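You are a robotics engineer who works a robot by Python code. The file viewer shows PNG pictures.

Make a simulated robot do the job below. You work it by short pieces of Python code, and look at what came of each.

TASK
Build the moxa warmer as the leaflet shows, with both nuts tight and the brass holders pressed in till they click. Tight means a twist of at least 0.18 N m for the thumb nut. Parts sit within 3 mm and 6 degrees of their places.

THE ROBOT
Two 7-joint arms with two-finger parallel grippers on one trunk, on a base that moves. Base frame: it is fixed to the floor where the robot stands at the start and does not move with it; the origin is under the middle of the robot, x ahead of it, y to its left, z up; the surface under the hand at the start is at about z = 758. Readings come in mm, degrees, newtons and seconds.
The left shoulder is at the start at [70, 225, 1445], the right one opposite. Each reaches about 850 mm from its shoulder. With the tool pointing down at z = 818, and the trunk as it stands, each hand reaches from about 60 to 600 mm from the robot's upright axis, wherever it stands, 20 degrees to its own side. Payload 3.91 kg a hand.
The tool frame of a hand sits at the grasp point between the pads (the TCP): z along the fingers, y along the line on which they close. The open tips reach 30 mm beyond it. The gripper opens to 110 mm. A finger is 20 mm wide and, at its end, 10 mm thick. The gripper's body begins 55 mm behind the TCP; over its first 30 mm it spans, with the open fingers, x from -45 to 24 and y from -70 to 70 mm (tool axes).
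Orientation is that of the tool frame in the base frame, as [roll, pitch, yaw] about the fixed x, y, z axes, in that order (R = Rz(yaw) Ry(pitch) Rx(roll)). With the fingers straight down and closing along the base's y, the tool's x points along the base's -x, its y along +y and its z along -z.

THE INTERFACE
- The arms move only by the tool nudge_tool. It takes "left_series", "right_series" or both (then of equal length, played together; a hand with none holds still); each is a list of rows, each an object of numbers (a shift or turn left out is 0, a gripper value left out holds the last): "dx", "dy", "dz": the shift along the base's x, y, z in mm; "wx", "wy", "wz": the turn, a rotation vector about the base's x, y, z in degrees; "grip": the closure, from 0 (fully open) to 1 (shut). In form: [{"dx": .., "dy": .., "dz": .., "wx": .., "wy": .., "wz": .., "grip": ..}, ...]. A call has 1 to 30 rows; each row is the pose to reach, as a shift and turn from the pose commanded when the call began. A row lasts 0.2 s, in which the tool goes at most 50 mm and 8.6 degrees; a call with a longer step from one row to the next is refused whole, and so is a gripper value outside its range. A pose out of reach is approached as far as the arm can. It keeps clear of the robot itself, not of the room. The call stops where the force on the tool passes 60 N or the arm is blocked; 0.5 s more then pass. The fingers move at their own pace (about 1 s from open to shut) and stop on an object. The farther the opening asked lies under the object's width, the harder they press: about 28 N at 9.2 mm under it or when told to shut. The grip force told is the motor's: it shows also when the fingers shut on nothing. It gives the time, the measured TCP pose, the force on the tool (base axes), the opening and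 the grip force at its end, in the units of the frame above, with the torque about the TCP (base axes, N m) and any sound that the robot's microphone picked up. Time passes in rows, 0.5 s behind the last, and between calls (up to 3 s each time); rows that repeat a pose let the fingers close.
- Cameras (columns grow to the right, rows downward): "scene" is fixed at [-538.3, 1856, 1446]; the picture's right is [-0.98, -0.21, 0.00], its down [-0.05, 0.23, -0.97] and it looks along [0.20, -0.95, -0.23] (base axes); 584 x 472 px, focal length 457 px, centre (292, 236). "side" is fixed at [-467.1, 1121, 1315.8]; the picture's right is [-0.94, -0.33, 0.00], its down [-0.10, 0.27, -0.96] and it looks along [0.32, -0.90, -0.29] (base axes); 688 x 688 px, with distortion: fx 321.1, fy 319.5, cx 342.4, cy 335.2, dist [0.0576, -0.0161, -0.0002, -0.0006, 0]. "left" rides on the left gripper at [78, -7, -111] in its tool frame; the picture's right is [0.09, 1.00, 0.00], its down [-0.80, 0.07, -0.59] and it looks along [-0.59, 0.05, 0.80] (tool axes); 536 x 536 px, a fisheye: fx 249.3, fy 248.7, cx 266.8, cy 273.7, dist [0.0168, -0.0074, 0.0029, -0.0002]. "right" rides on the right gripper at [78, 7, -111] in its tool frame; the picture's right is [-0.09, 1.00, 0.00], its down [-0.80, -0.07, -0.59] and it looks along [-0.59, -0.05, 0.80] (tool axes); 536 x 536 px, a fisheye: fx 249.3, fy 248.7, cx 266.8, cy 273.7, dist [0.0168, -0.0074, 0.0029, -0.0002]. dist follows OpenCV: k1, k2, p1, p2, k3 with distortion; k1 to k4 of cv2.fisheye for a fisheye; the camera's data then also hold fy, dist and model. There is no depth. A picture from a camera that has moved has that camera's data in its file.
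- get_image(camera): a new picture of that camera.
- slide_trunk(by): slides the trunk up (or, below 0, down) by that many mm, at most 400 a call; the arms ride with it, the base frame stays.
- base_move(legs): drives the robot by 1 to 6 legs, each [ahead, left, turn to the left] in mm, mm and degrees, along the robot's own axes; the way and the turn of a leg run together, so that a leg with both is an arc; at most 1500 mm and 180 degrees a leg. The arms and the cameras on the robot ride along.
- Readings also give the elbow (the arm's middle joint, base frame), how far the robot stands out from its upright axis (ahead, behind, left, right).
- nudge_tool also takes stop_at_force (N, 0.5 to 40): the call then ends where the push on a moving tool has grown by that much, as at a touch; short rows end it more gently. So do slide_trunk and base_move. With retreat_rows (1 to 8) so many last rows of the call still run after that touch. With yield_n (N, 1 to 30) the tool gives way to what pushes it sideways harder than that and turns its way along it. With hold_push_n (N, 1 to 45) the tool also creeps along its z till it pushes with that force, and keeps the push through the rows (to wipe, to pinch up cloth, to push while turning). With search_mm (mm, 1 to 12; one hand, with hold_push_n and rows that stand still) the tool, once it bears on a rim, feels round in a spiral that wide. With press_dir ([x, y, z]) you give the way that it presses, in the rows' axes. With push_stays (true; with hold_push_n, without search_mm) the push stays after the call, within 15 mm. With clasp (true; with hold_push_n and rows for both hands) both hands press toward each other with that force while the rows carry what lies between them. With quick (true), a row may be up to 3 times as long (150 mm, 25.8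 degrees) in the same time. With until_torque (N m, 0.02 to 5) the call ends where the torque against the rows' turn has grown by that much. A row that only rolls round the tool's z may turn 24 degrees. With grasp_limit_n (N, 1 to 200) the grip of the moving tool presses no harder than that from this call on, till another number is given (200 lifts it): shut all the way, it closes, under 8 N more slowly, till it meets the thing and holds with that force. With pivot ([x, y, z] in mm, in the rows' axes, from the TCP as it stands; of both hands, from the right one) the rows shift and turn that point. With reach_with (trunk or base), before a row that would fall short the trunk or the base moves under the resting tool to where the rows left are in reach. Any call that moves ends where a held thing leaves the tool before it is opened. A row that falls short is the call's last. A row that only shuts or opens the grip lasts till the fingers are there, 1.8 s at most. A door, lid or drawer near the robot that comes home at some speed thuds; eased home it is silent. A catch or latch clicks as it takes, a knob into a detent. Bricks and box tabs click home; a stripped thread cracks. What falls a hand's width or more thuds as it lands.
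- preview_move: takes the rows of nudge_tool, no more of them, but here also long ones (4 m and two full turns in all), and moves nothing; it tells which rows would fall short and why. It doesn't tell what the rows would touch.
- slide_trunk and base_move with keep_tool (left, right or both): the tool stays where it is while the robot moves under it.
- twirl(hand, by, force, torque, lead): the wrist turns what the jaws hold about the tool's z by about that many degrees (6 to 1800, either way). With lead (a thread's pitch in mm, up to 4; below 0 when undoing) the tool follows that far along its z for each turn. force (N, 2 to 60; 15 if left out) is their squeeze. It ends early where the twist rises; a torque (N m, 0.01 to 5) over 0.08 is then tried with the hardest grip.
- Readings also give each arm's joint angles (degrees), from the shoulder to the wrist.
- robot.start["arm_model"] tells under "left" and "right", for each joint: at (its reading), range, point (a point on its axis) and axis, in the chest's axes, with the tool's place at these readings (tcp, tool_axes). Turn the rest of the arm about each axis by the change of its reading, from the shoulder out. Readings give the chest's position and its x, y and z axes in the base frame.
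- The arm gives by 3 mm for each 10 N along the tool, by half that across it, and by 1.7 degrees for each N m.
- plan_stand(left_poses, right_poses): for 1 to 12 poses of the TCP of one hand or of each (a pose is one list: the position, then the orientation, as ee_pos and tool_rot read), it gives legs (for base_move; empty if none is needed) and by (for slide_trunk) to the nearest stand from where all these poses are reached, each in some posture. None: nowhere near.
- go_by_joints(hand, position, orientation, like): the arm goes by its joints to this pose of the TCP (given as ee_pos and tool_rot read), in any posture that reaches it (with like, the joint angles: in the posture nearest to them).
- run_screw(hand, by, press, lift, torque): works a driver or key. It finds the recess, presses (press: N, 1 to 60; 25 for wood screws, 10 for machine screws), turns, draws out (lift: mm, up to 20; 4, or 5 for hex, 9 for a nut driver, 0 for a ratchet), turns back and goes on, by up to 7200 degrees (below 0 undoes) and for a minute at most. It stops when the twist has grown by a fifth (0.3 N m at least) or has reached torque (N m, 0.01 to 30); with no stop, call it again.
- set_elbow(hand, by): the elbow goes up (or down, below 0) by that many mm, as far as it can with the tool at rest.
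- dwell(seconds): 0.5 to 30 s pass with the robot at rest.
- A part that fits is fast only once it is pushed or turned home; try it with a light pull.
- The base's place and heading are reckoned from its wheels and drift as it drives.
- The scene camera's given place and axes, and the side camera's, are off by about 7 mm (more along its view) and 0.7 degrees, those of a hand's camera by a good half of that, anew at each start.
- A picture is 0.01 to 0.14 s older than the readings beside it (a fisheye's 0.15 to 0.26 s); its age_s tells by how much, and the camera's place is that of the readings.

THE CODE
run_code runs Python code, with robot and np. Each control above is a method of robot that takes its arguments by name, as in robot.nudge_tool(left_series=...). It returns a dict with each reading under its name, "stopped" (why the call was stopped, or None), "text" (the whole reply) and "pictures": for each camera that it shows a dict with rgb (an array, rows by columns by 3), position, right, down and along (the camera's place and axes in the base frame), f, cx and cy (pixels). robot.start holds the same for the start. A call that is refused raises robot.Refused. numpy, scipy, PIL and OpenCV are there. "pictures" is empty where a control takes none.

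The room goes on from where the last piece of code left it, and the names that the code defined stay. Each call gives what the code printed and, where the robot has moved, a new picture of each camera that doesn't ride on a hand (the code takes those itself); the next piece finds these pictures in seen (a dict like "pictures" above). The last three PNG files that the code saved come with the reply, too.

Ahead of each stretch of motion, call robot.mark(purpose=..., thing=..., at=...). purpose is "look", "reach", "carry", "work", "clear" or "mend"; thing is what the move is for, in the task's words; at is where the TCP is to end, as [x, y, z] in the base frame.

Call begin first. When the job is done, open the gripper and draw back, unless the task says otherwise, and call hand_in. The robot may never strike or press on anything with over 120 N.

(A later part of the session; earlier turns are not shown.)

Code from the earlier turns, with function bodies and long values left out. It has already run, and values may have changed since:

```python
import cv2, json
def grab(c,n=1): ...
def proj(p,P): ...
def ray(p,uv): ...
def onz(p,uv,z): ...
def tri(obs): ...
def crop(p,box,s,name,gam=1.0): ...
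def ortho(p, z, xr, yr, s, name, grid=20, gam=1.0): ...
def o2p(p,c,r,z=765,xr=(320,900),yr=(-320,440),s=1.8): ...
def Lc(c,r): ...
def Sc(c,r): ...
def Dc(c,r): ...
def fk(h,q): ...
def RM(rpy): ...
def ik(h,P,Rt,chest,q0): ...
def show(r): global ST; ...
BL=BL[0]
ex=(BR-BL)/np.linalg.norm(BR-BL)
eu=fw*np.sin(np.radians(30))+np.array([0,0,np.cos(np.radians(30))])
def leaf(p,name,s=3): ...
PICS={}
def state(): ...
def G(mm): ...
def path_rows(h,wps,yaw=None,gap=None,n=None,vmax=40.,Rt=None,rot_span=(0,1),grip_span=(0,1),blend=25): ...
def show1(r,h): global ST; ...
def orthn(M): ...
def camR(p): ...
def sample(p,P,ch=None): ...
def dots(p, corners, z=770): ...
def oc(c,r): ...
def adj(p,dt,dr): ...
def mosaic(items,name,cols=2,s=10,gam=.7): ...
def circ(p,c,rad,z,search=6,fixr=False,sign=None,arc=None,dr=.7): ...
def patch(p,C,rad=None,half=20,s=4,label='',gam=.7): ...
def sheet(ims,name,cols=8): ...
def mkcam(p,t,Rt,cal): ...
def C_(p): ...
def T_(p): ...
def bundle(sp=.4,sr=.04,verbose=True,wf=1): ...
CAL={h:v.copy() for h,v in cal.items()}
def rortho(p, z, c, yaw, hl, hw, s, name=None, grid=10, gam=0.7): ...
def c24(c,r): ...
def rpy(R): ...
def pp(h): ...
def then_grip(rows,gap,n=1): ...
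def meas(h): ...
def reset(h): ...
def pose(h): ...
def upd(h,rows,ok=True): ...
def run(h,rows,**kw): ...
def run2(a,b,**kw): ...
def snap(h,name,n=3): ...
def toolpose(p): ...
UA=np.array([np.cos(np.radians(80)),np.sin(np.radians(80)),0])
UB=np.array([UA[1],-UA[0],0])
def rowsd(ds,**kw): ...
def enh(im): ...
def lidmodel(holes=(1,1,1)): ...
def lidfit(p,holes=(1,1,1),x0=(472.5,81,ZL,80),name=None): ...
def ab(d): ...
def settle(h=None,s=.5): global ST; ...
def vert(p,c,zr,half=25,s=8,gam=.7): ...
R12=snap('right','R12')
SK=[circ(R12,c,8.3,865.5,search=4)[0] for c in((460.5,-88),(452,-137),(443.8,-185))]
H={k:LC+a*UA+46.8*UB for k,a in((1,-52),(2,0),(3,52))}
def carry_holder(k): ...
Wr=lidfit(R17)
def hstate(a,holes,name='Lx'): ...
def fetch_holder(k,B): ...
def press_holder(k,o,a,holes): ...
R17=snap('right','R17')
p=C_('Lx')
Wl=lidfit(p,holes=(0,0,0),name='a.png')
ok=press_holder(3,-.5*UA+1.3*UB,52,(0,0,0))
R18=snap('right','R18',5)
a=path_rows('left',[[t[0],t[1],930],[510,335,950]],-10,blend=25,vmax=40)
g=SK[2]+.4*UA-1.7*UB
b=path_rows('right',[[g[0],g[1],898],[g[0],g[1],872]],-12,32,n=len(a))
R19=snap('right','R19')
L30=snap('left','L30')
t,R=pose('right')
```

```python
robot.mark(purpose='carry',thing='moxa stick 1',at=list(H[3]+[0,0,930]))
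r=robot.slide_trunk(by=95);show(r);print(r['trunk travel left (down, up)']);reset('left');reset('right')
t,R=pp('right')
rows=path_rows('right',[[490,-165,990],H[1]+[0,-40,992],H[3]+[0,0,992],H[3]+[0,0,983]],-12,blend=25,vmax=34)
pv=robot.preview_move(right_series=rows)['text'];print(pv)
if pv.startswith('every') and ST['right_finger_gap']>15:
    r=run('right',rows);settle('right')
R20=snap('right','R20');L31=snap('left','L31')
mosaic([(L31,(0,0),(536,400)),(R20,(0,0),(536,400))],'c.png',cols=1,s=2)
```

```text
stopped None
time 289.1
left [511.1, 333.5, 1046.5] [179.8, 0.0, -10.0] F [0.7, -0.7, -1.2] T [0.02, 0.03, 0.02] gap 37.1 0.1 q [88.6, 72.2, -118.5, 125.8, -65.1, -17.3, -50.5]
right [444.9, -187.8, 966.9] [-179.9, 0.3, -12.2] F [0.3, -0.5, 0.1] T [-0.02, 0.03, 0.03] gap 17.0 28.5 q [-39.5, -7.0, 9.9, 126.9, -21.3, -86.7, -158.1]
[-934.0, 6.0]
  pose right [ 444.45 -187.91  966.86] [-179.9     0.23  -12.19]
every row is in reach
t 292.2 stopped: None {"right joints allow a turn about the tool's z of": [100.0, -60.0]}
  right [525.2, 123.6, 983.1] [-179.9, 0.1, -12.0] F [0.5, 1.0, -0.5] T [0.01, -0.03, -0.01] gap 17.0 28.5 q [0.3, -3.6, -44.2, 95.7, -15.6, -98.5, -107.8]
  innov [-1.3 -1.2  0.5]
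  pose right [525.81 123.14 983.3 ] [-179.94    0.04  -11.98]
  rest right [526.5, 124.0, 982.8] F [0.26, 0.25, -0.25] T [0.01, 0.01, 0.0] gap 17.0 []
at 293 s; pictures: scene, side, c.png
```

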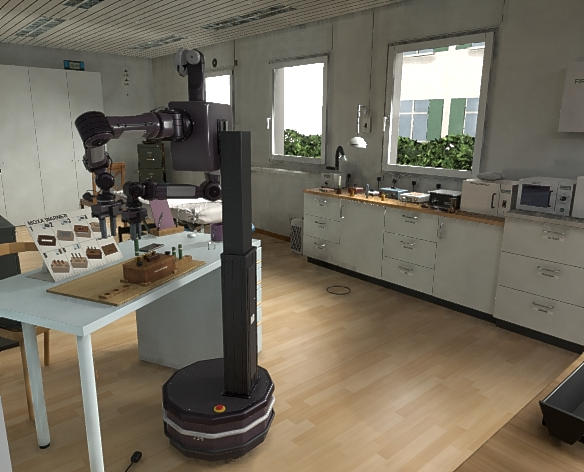

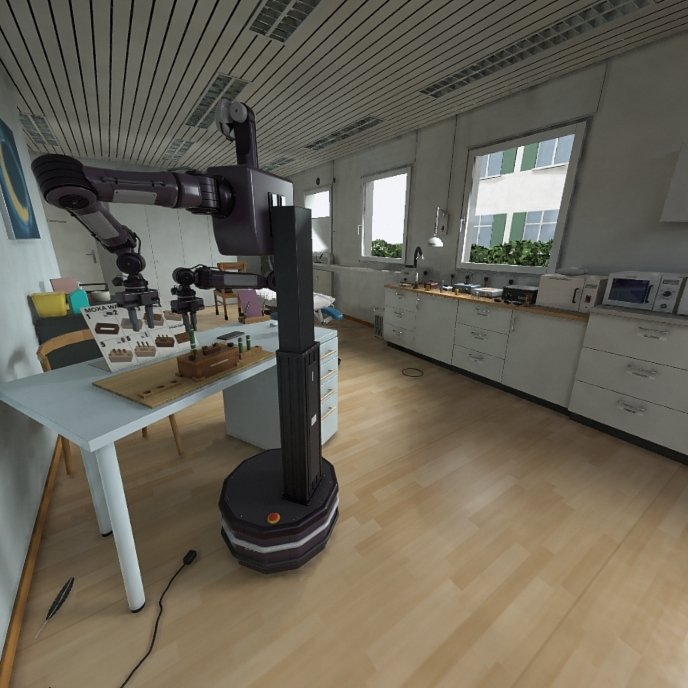

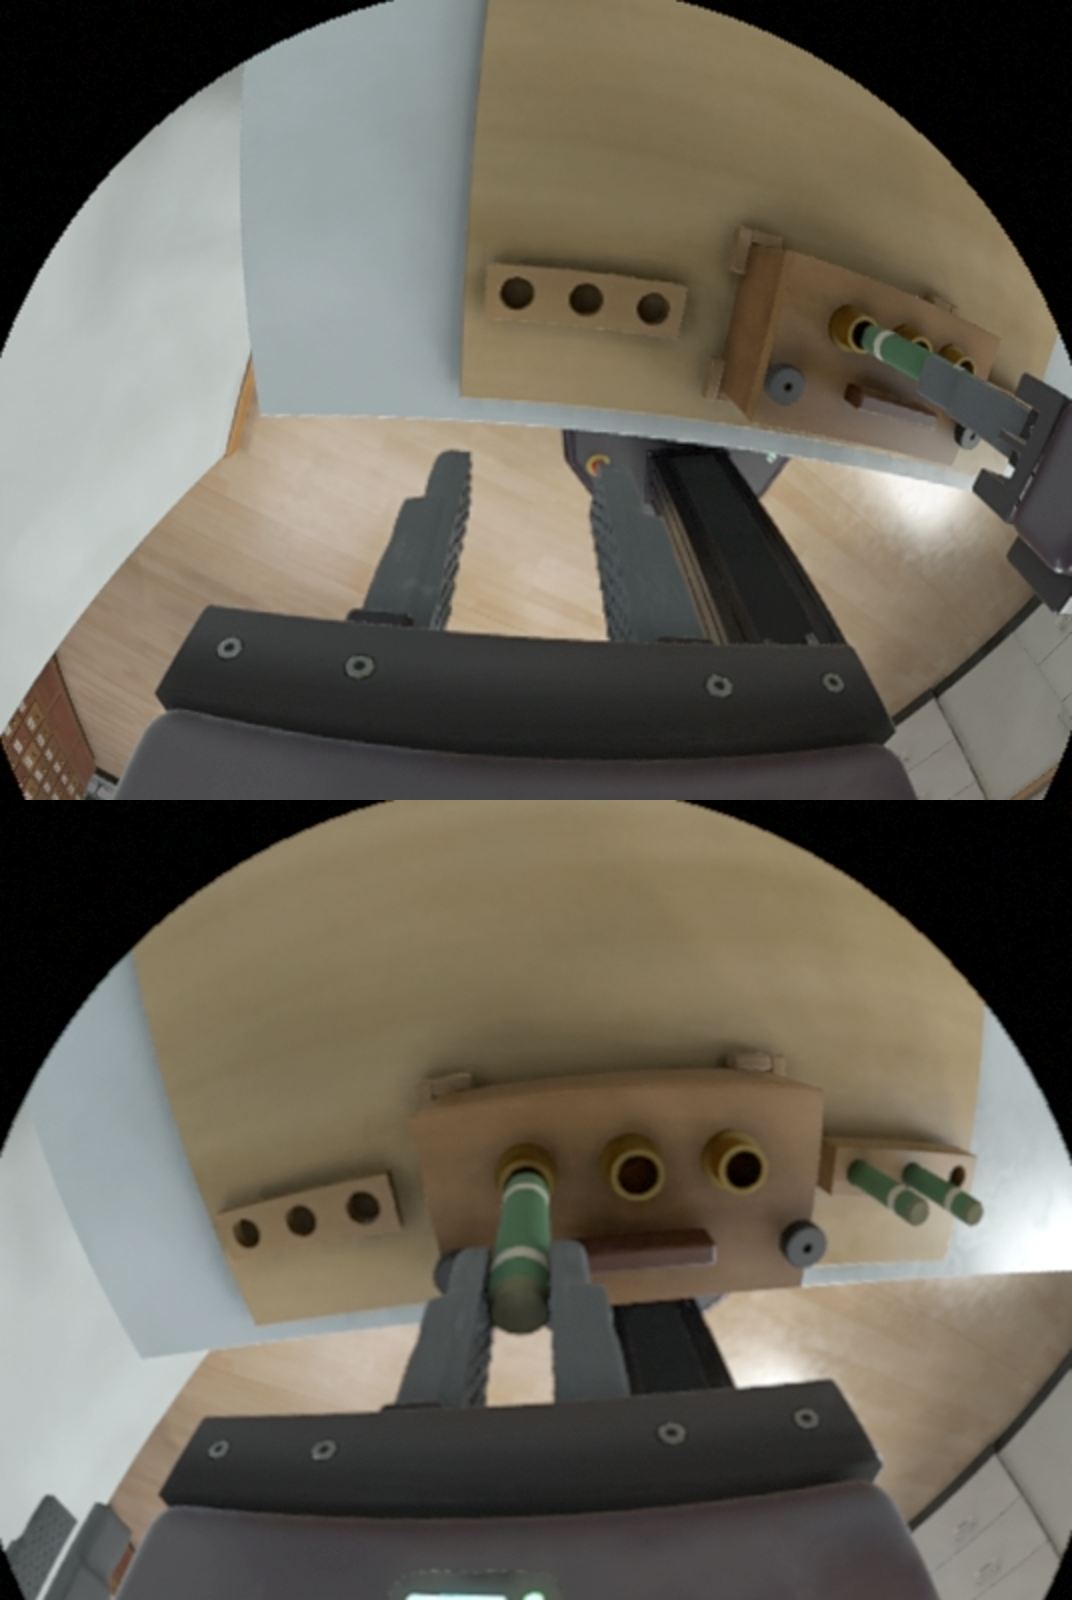

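```python
ZT=872.
def vraw(p,c,zs,half=16,step=.25):
    v=np.r_[c[:2],0]-np.r_[p['position'][:2],0];v/=np.linalg.norm(v);u=np.array([v[1],-v[0],0])
    A=np.arange(-half,half+.01,step);Z,AA=np.meshgrid(zs,A,indexing='ij')
    return sample(p,np.r_[c[:2],0]+AA[...,None]*u+Z[...,None]*[0,0,1],'rgb'),A,u
def stick_off(p,c,zs):
    im,A,u=vraw(p,c,zs);g=(im[...,1]-im[...,0])/(im[...,1]+im[...,0]+1);out=[]
    for z,row in zip(zs,g):
        hi=np.percentile(row,85);lo=np.median(np.r_[row[:8],row[-8:]])
        if hi<.1: continue
        w=np.clip((row-lo)/(hi-lo)*2-.5,0,1);out.append((z,(w*A).sum()/w.sum(),w.sum()*.25))
    return np.array(out),u
def stick_align(k,name='a.png'):
    Rp=snap('right','Rs',4);Lp=snap('left','Ls',4)
    cR,rr,_=circ(Rp,H[k],9.8,ZT,sign=1,search=4,fixr=True,arc=(-90,70));cL,rl,_=circ(Lp,H[k],9.8,ZT,sign=1,search=5,fixr=True,arc=(-20,160))
    oR,uR=stick_off(Rp,cR,np.arange(866,905,3.));oL,uL=stick_off(Lp,cL,np.arange(876,912,3.))
    print('holder R',cR.round(1),'L',cL.round(1));print(oR.round(1).T);print(oL.round(1).T)
    e=np.linalg.solve(np.array([uR[:2],uL[:2]]),[np.median(oR[:,1]),np.median(oL[:,1])]);o=-np.r_[e,0];print('correction',ab(o))
    sheet([vert(Rp,cR,(835,925),half=20,s=8),vert(Lp,cL,(835,925),half=20,s=8),np.vstack([patch(Rp,cR,9.8,s=8),patch(Lp,cL,9.8,s=8),np.zeros((80,320,3),np.uint8)])],name,3)
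    return o
o=stick_align(3)
for k in(1,2): print(circ(R20,H[k],9.8,ZT,sign=1),H[k])
```

```text
holder R [527.1 123.3 872. ] L [526.1 124.5 872. ]
[[866.  869.  878.  881.  884.  887.  890.  893.  896.  899.  902. ]
 [ -0.5  -0.4  -0.6  -0.6  -0.6  -0.5  -0.5  -0.6  -0.6  -0.7  -0.7]
 [ 18.7  18.8  19.6  16.5  16.6  17.4  17.8  18.4  18.8  18.9  18.7]]
[[876.  879.  882.  885.  894.  897.  900.  903.  906.  909. ]
 [ -0.   -0.    0.    0.4   0.1   0.1   0.1   0.2   0.3   0.3]
 [ 15.2  16.2  17.8  19.3  15.1  16.3  18.1  19.   19.2  18.8]]
correction [ 0.55  0.2  -0.  ]
(array([509.54771191,  21.67303231, 872.        ]), np.float64(9.528159259520269), np.float64(9.752065835159938)) [508.5592976   21.46326213   0.        ]
(array([518.30986725,  72.60292705, 872.        ]), np.float64(9.665289214393102), np.float64(8.677658345800442)) [517.58900284  72.67326529   0.        ]
at 293 s; pictures: a.png
```

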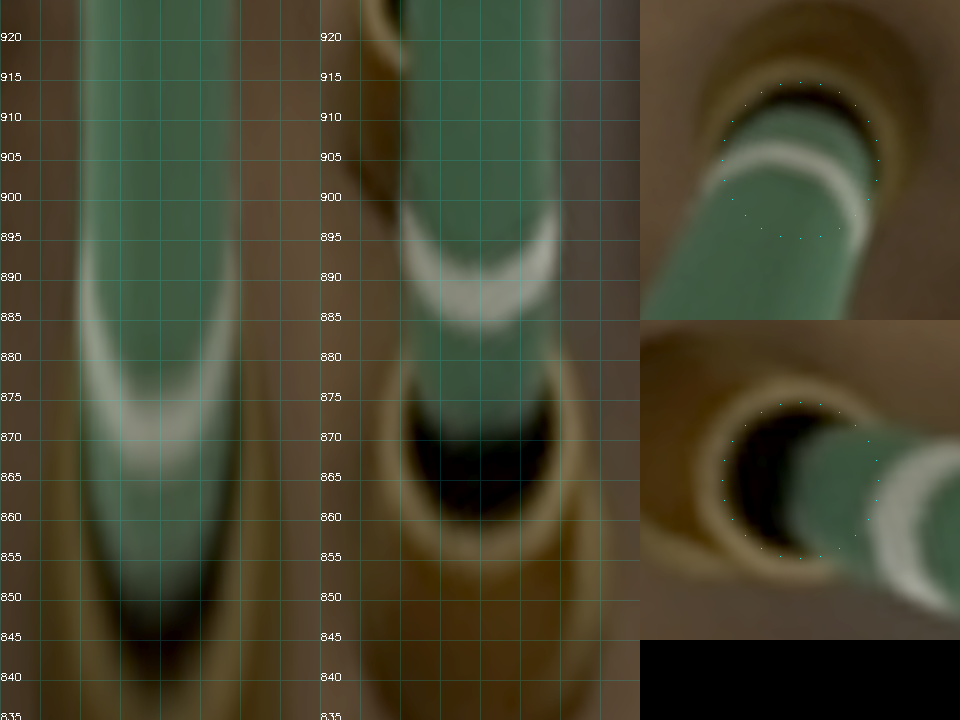

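```python
def leafp(p,ar,br,s=6):
    a=np.arange(ar[0],ar[1],1/s);b=np.arange(br[1],br[0],-1/s);B,A=np.meshgrid(b,a,indexing='ij')
    uv=proj(p,BL+A[...,None]*ex+B[...,None]*eu).astype(np.float32)
    im=cv2.remap(p['rgb'],uv[...,0],uv[...,1],cv2.INTER_CUBIC);return (255*(im/255.)**.65).astype(np.uint8)
names=['L1','L2','L8','R3b','R5','R6','R9','L5']
sheet([leafp(C_(n),(195,315),(15,130),s=5) for n in names[:4]],'a.png',2)
sheet([leafp(C_(n),(195,315),(15,130),s=5) for n in names[4:]],'b.png',2)
```

```text
at 293 s; pictures: a.png, b.png
```

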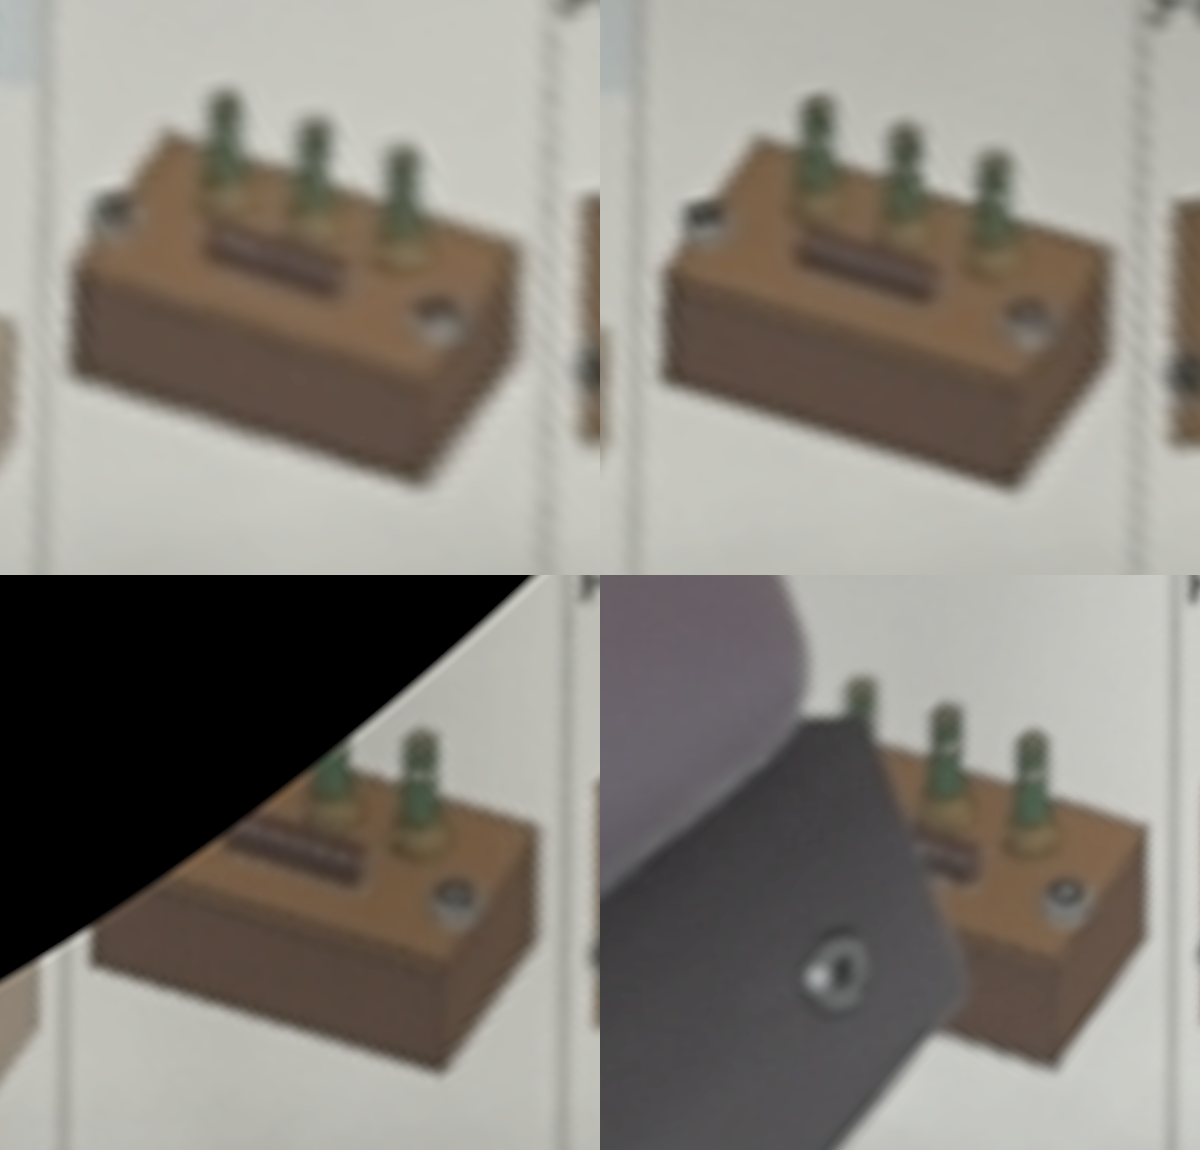

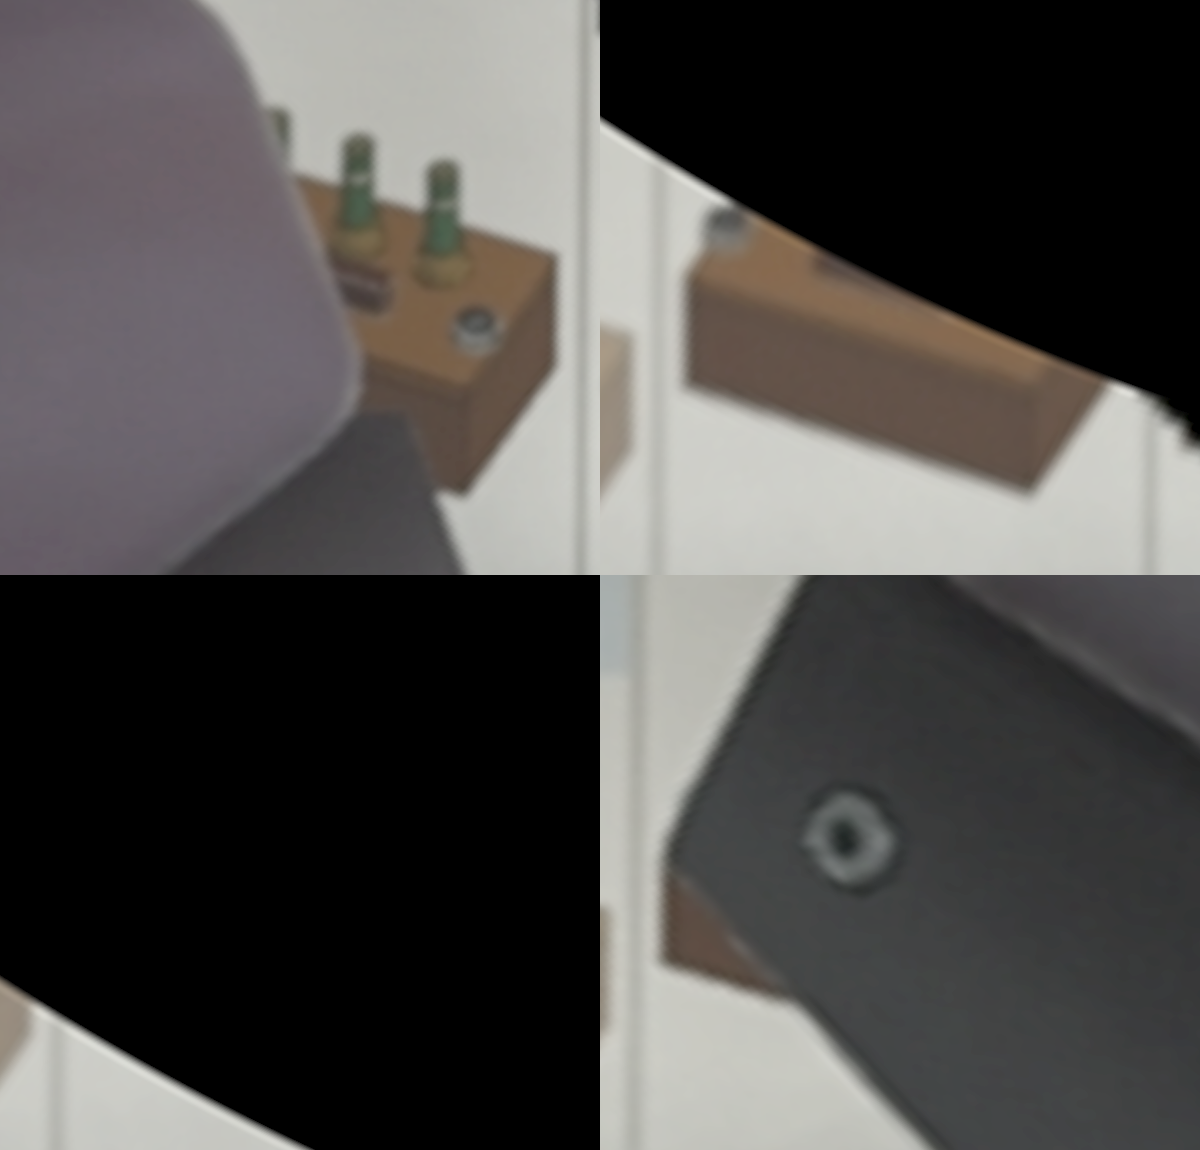

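```python
robot.mark(purpose='work',thing='moxa stick 1',at=list(H[3]+[0,0,929]))
r=run('right',rowsd([o-[0,0,z] for z in (3,6,9,12,17,22,27,32,37,42,46,49,52,54,56,58)]),stop_at_force=6);settle('right')
R21=snap('right','R21');L32=snap('left','L32');print(circ(T_('R21'),(0,0),7.6,6.5,search=2.5))
sheet([vert(R21,H[3],(835,935),half=30,s=8),vert(L32,H[3],(835,935),half=30,s=8)],'a.png',2)
```

```text
t 296.6 stopped: stopped in row 16 (right hand): the force on the tool changed by as much as was asked; the commanded pose now lies on the row's line, as far along as the tool got {"right joints allow a turn about the tool's z of": [140.0, -200.0], 'stopped in row 16 (right hand)': "the force on the tool changed by as much as was asked; the commanded pose now lies on the row's line, as far along as the tool got"}
  right [526.5, 123.9, 929.4] [-179.9, -0.1, -11.9] F [-0.4, -0.4, -0.9] T [0.0, 0.12, -0.01] gap 17.0 27.6 q [2.2, -2.0, -46.1, 86.8, -15.7, -89.4, -105.8]
  pose right [526.43 123.88 928.66] [-179.94   -0.08  -11.91]
  rest right [526.4, 124.0, 929.5] F [-0.89, -0.48, 0.14] T [0.01, 0.03, 0.03] gap 17.0 []
(array([-0.37633731,  0.04806287,  6.5       ]), np.float64(7.890984511327551), np.float64(4.362828524134874))
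at 297 s; pictures: scene, side, a.png
```

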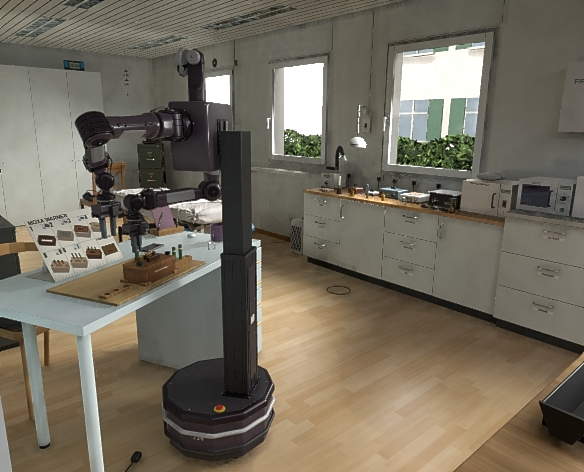

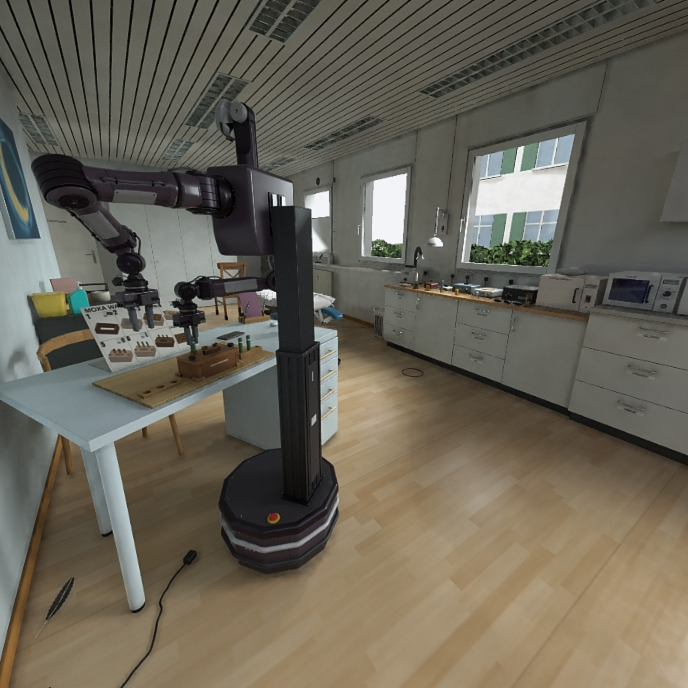

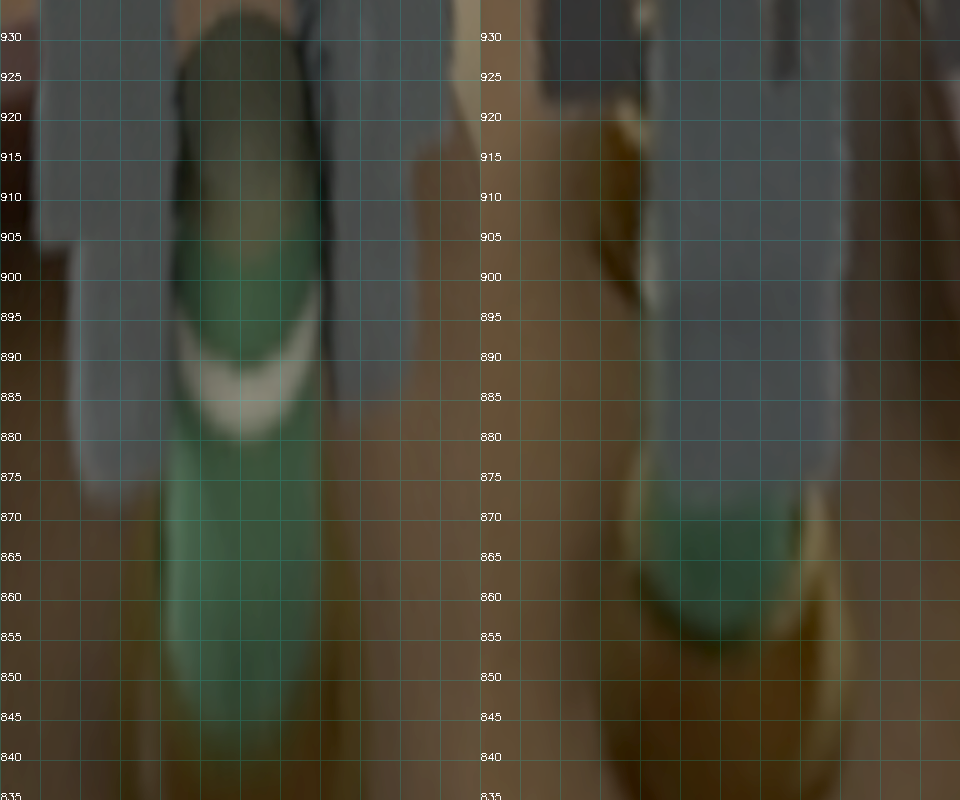

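```python
r=run('right',rowsd([[0,0,-z] for z in (2,3.5,4.5,5.5,6.5)]),stop_at_force=14);settle('right')
R22=snap('right','R22');L33=snap('left','L33');print(circ(T_('R22'),(0,0),7.6,6.5,search=2.5))
for n in('R21','R22'):
    p=PICS[n];q=mkcam(p,*PICS['R21']['est'],CAL['right']);print([circ(q,H[k],9.8,ZT,sign=1)[0].round(2) for k in(1,2)])
```

```text
t 298.9 stopped: stopped in row 5 (right hand): the force on the tool changed by as much as was asked; the commanded pose now lies on the row's line, as far along as the tool got {"right joints allow a turn about the tool's z of": [140.0, -200.0], 'stopped in row 5 (right hand)': "the force on the tool changed by as much as was asked; the commanded pose now lies on the row's line, as far along as the tool got"}
  right [526.4, 124.3, 929.3] [180.0, -0.1, -11.9] F [-0.8, -1.6, 1.8] T [-0.05, 0.04, 0.05] gap 17.0 28.1 q [2.3, -2.1, -46.1, 86.6, -15.8, -89.5, -105.7]
  pose right [526.35 124.28 928.52] [179.98  -0.07 -11.9 ]
  rest right [526.5, 124.2, 929.3] F [-0.83, -0.31, 1.86] T [-0.03, 0.01, -0.01] gap 17.0 []
(array([-0.52299425,  0.11142994,  6.5       ]), np.float64(7.813136454880985), np.float64(4.446900795994792))
[array([509.4 ,  21.59, 872.  ]), array([518.29,  72.42, 872.  ])]
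[array([509.32,  21.24, 872.  ]), array([518.18,  72.06, 872.  ])]
at 299 s; pictures: scene, side
```

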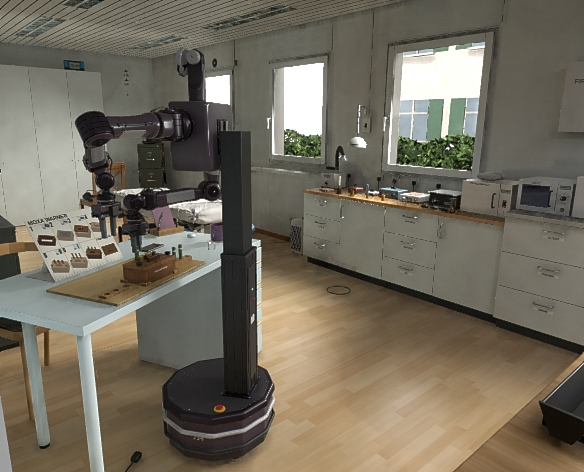

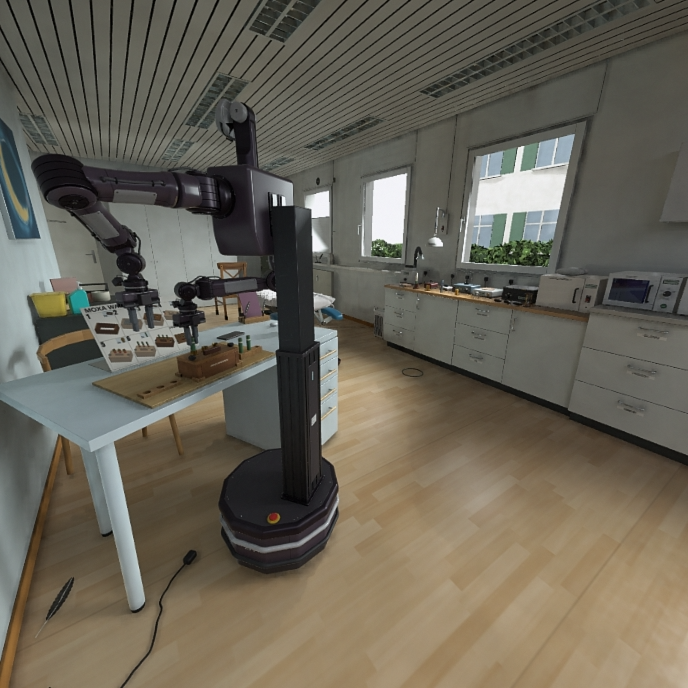

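```python
def next_stick(n,g,k):
    robot.mark(purpose='clear',thing='moxa stick %d'%(n-1),at=list(pose('right')[0]+[0,0,45]))
    run('right',[dict(grip=G(32))])
    t,R=pose('right')
    robot.mark(purpose='reach',thing='moxa stick %d'%n,at=[g[0],g[1],872.5])
    rows=path_rows('right',[[t[0],t[1],982],[g[0],g[1],945],[g[0],g[1],872.5]],-12,blend=22,vmax=36)
    pv=robot.preview_move(right_series=rows)['text'];assert pv.startswith('every'),pv
    r=run('right',then_grip(rows,0));assert r['stopped'] is None and 15<r['right_finger_gap']<20
    t,R=pose('right');tg=H[k]+[.6,0,0]
    robot.mark(purpose='carry',thing='moxa stick %d'%n,at=list(H[k]+[0,0,929]))
    rows=path_rows('right',[[t[0],t[1],1000],tg+[0,0,998],tg+[0,0,983]],-12,blend=22,vmax=32)
    pv=robot.preview_move(right_series=rows)['text'];assert pv.startswith('every'),pv
    r=run('right',rows);settle('right');assert r['stopped'] is None
    return stick_align(k)
o=next_stick(2,(453.2,-139.0),2)
```

```text
t 300.2 stopped: None {'left_mean force': [0.29, -0.02, 0.09], 'right_mean force': [-0.38, 0.06, 0.75], "right joints allow a turn about the tool's z of": [140.0, -200.0]}
  right [526.4, 124.6, 928.3] [180.0, 0.0, -12.0] F [-0.2, -0.1, 0.4] T [0.02, -0.01, -0.01] gap 31.8 0.1 q [2.3, -2.0, -46.1, 86.5, -15.8, -89.4, -105.7]
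  innov [ 0.1 -0.2 -0.4]
  pose right [526.39 124.17 928.3 ] [179.98  -0.05 -11.93]
t 304.2 stopped: None {"right joints allow a turn about the tool's z of": [120.0, -130.0]}
  right [453.9, -138.2, 872.5] [179.9, 0.0, -12.0] F [-0.4, -0.5, 0.8] T [0.0, 0.02, -0.01] gap 16.9 28.0 q [-31.3, 13.5, -9.3, 107.6, -22.5, -73.0, -131.0]
  innov [ 0.5  0.1 -0.1]
  pose right [ 453.49 -138.96  872.47] [179.94  -0.02 -11.99]
t 307.7 stopped: None {"right joints allow a turn about the tool's z of": [100.0, -80.0]}
  right [518.1, 71.5, 982.3] [179.9, 0.0, -12.0] F [0.5, 0.3, -0.2] T [0.0, 0.02, -0.04] gap 16.9 27.8 q [-6.2, -0.3, -36.2, 103.3, -25.8, -99.3, -106.1]
  innov [-0.2 -1.1 -0.1]
  pose right [518.09  72.05 982.95] [179.93   0.01 -12.01]
  rest right [518.1, 71.4, 982.4] F [-0.18, -0.34, -0.29] T [-0.01, -0.03, 0.0] gap 16.9 []
holder R [517.9  72.4 872. ] L [516.7  72.9 872. ]
[[866.  878.  881.  884.  887.  890.  893.  896.  899.  902. ]
 [ -0.5  -0.7  -0.5  -0.5  -0.5  -0.4  -0.5  -0.6  -0.5  -0.5]
 [ 18.7  19.3  17.1  17.3  17.8  18.4  18.9  19.2  19.3  19.3]]
[[879.  882.  885.  897.  900.  903.  906.  909. ]
 [ -0.3  -0.3  -0.3  -0.3  -0.4  -0.4  -0.4  -0.4]
 [ 15.4  16.6  17.8  15.5  16.5  17.1  16.9  16.8]]
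correction [ 0.58 -0.28 -0.  ]
at 308 s; pictures: scene, side, a.png
```

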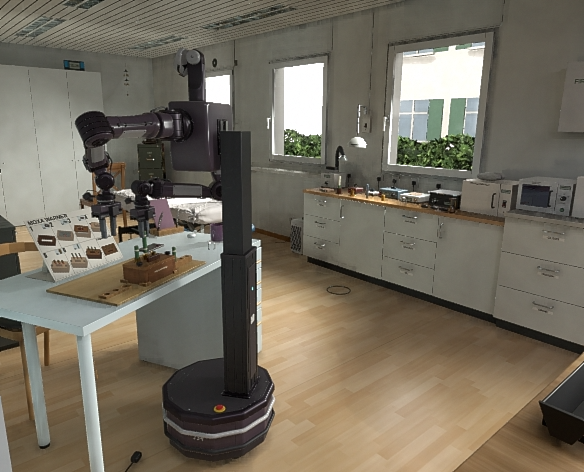

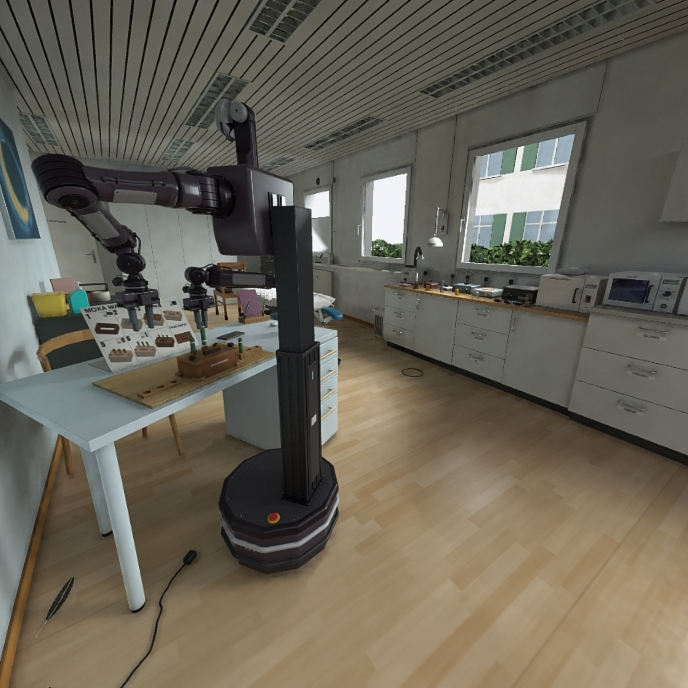

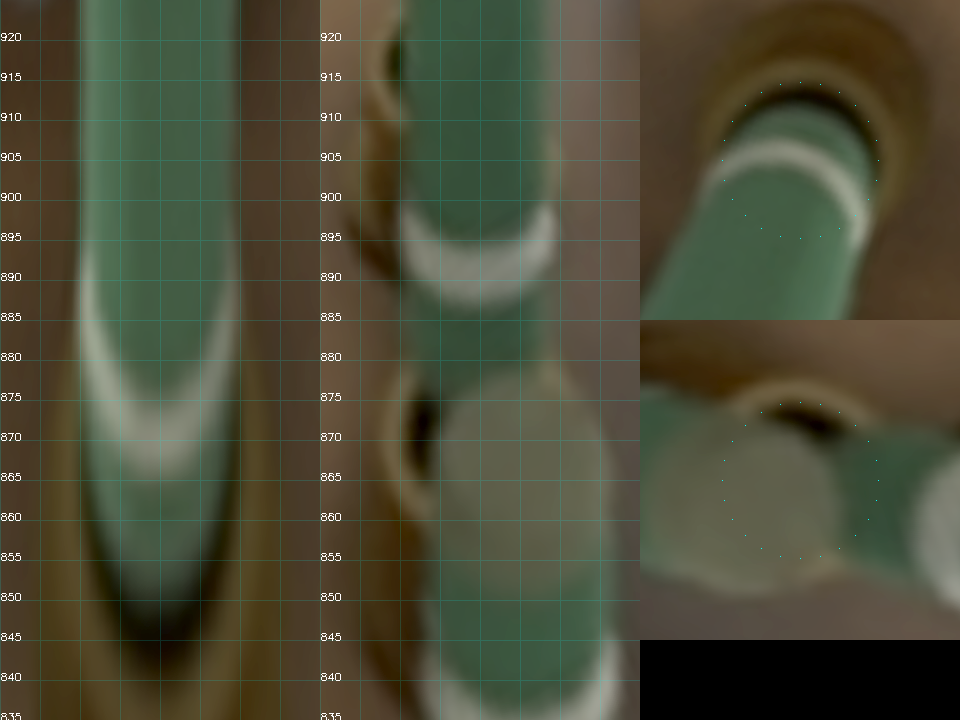

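```python
def push_stick(n,k,o):
    robot.mark(purpose='work',thing='moxa stick %d'%n,at=list(H[k]+[0,0,929]))
    r=run('right',rowsd([o-[0,0,z] for z in (3,6,9,12,17,22,27,32,37,42,47,51,54,56,58,60)]),stop_at_force=9)
    return r
r=push_stick(2,2,o)
assert abs(pose('right')[0][2]-929)<2.5
o=next_stick(3,(461.8,-89.8),1)
```

```text
t 312.0 stopped: stopped in row 16 (right hand): the force on the tool changed by as much as was asked; the commanded pose now lies on the row's line, as far along as the tool got {"right joints allow a turn about the tool's z of": [230.0, -120.0], 'stopped in row 16 (right hand)': "the force on the tool changed by as much as was asked; the commanded pose now lies on the row's line, as far along as the tool got"}
  right [518.1, 73.3, 928.3] [179.7, 0.0, -12.1] F [-0.8, -2.6, 1.4] T [-0.08, 0.02, 0.0] gap 16.9 27.8 q [-3.2, 2.9, -39.4, 94.3, -25.3, -90.1, -102.8]
  pose right [517.85  73.56 928.36] [179.73   0.02 -12.06]
t 313.0 stopped: None {'left_mean force': [0.08, -0.03, 0.14], 'right_mean force': [0.09, -0.39, 0.97], "right joints allow a turn about the tool's z of": [230.0, -120.0]}
  right [518.4, 73.8, 927.5] [-179.9, -0.2, -12.1] F [-0.8, 0.0, -0.4] T [0.0, -0.01, -0.01] gap 31.8 0.1 q [-3.3, 3.2, -39.5, 94.5, -25.3, -89.5, -102.6]
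  innov [ 0.1 -0.1 -0.2]
  pose right [517.89  73.53 928.23] [179.92  -0.08 -12.05]
t 316.3 stopped: None {"right joints allow a turn about the tool's z of": [160.0, -170.0]}
  right [460.6, -90.9, 871.6] [-179.9, -0.1, -12.1] F [0.6, 0.0, -0.4] T [0.01, 0.01, -0.01] gap 16.8 28.1 q [-23.9, 18.4, -21.1, 105.2, -26.8, -74.3, -114.7]
  innov [-1.2 -1.2 -0.2]
  pose right [461.15 -90.49 872.39] [-179.93   -0.07  -12.02]
t 318.9 stopped: None {"right joints allow a turn about the tool's z of": [100.0, -80.0]}
  right [509.9, 22.9, 982.3] [-179.8, 0.1, -12.1] F [0.2, 0.1, -0.1] T [0.0, -0.03, 0.02] gap 16.8 27.9 q [-13.2, 0.8, -27.0, 109.8, -33.8, -99.1, -107.6]
  innov [ 0.5  1.  -0.4]
  pose right [509.45  22.01 982.78] [-179.88    0.04  -12.02]
  rest right [510.3, 23.2, 982.4] F [-0.19, 0.2, -0.16] T [-0.02, 0.0, -0.01] gap 16.8 []
holder R [508.6  20.2 872. ] L [508.1  21.4 872. ]
[[866.  875.  878.  881.  884.  887.  890.  893.  896.  899.  902. ]
 [  1.7   1.7   1.7   2.2   2.3   2.4   2.5   2.4   2.3   2.4   2.5]
 [ 18.7  20.8  18.1  17.3  17.7  18.2  18.5  18.8  18.9  19.   19. ]]
[[894.  897.  900.  903.  906.  909. ]
 [ -0.8  -1.   -1.1  -1.2  -1.3  -1.2]
 [ 14.8  15.9  16.1  16.3  16.3  16.1]]
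correction [-2.16 -1.34 -0.  ]
at 319 s; pictures: scene, side, a.png
```

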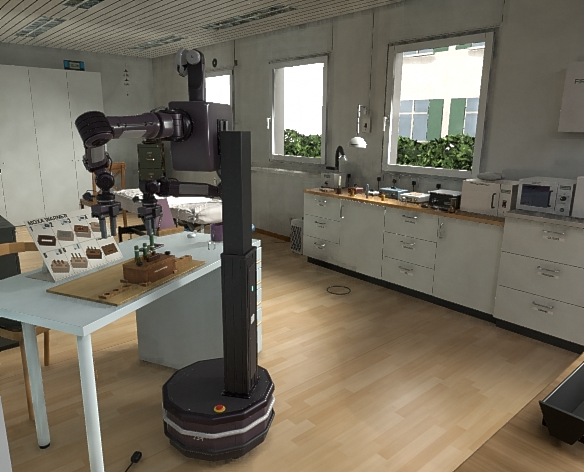

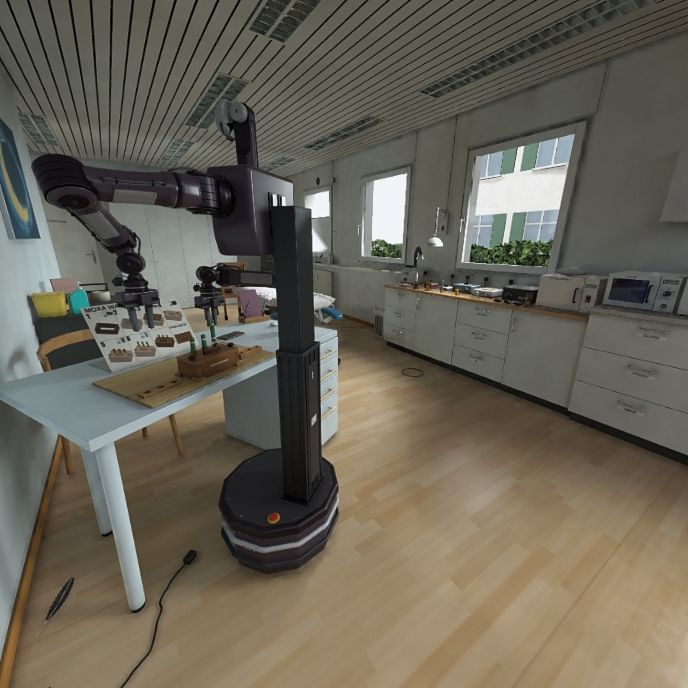

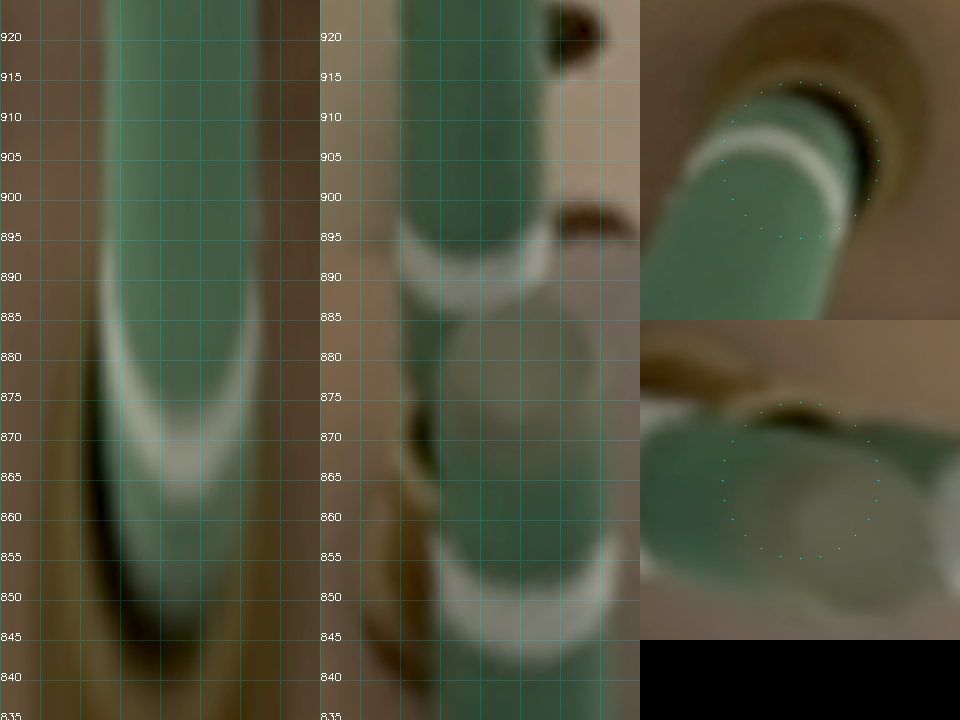

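```python
o=-2.1*UA-1.1*UB
robot.mark(purpose='work',thing='moxa stick 3',at=list(H[1]+[0,0,929]))
r=run('right',rowsd([o-[0,0,z] for z in (1.5,4,7,10,14,19,24,29,34,39,44,48,52,54,56,58,60)]),stop_at_force=9)
R23=snap('right','R23');crop(R23,(0,0,536,400),2.4,'a.png',.7)
```

```text
t 323.4 stopped: stopped in row 17 (right hand): the force on the tool changed by as much as was asked; the commanded pose now lies on the row's line, as far along as the tool got {"right joints allow a turn about the tool's z of": [360.0, -110.0], 'stopped in row 17 (right hand)': "the force on the tool changed by as much as was asked; the commanded pose now lies on the row's line, as far along as the tool got"}
  right [508.5, 19.9, 928.7] [-179.9, 0.2, -12.1] F [-1.0, 0.3, 2.7] T [-0.01, 0.04, -0.01] gap 16.8 28.2 q [-10.1, 6.2, -30.6, 101.4, -33.1, -89.3, -103.3]
  pose right [508.74  19.99 928.59] [-179.85    0.19  -12.03]
at 323 s; pictures: scene, side, a.png
```

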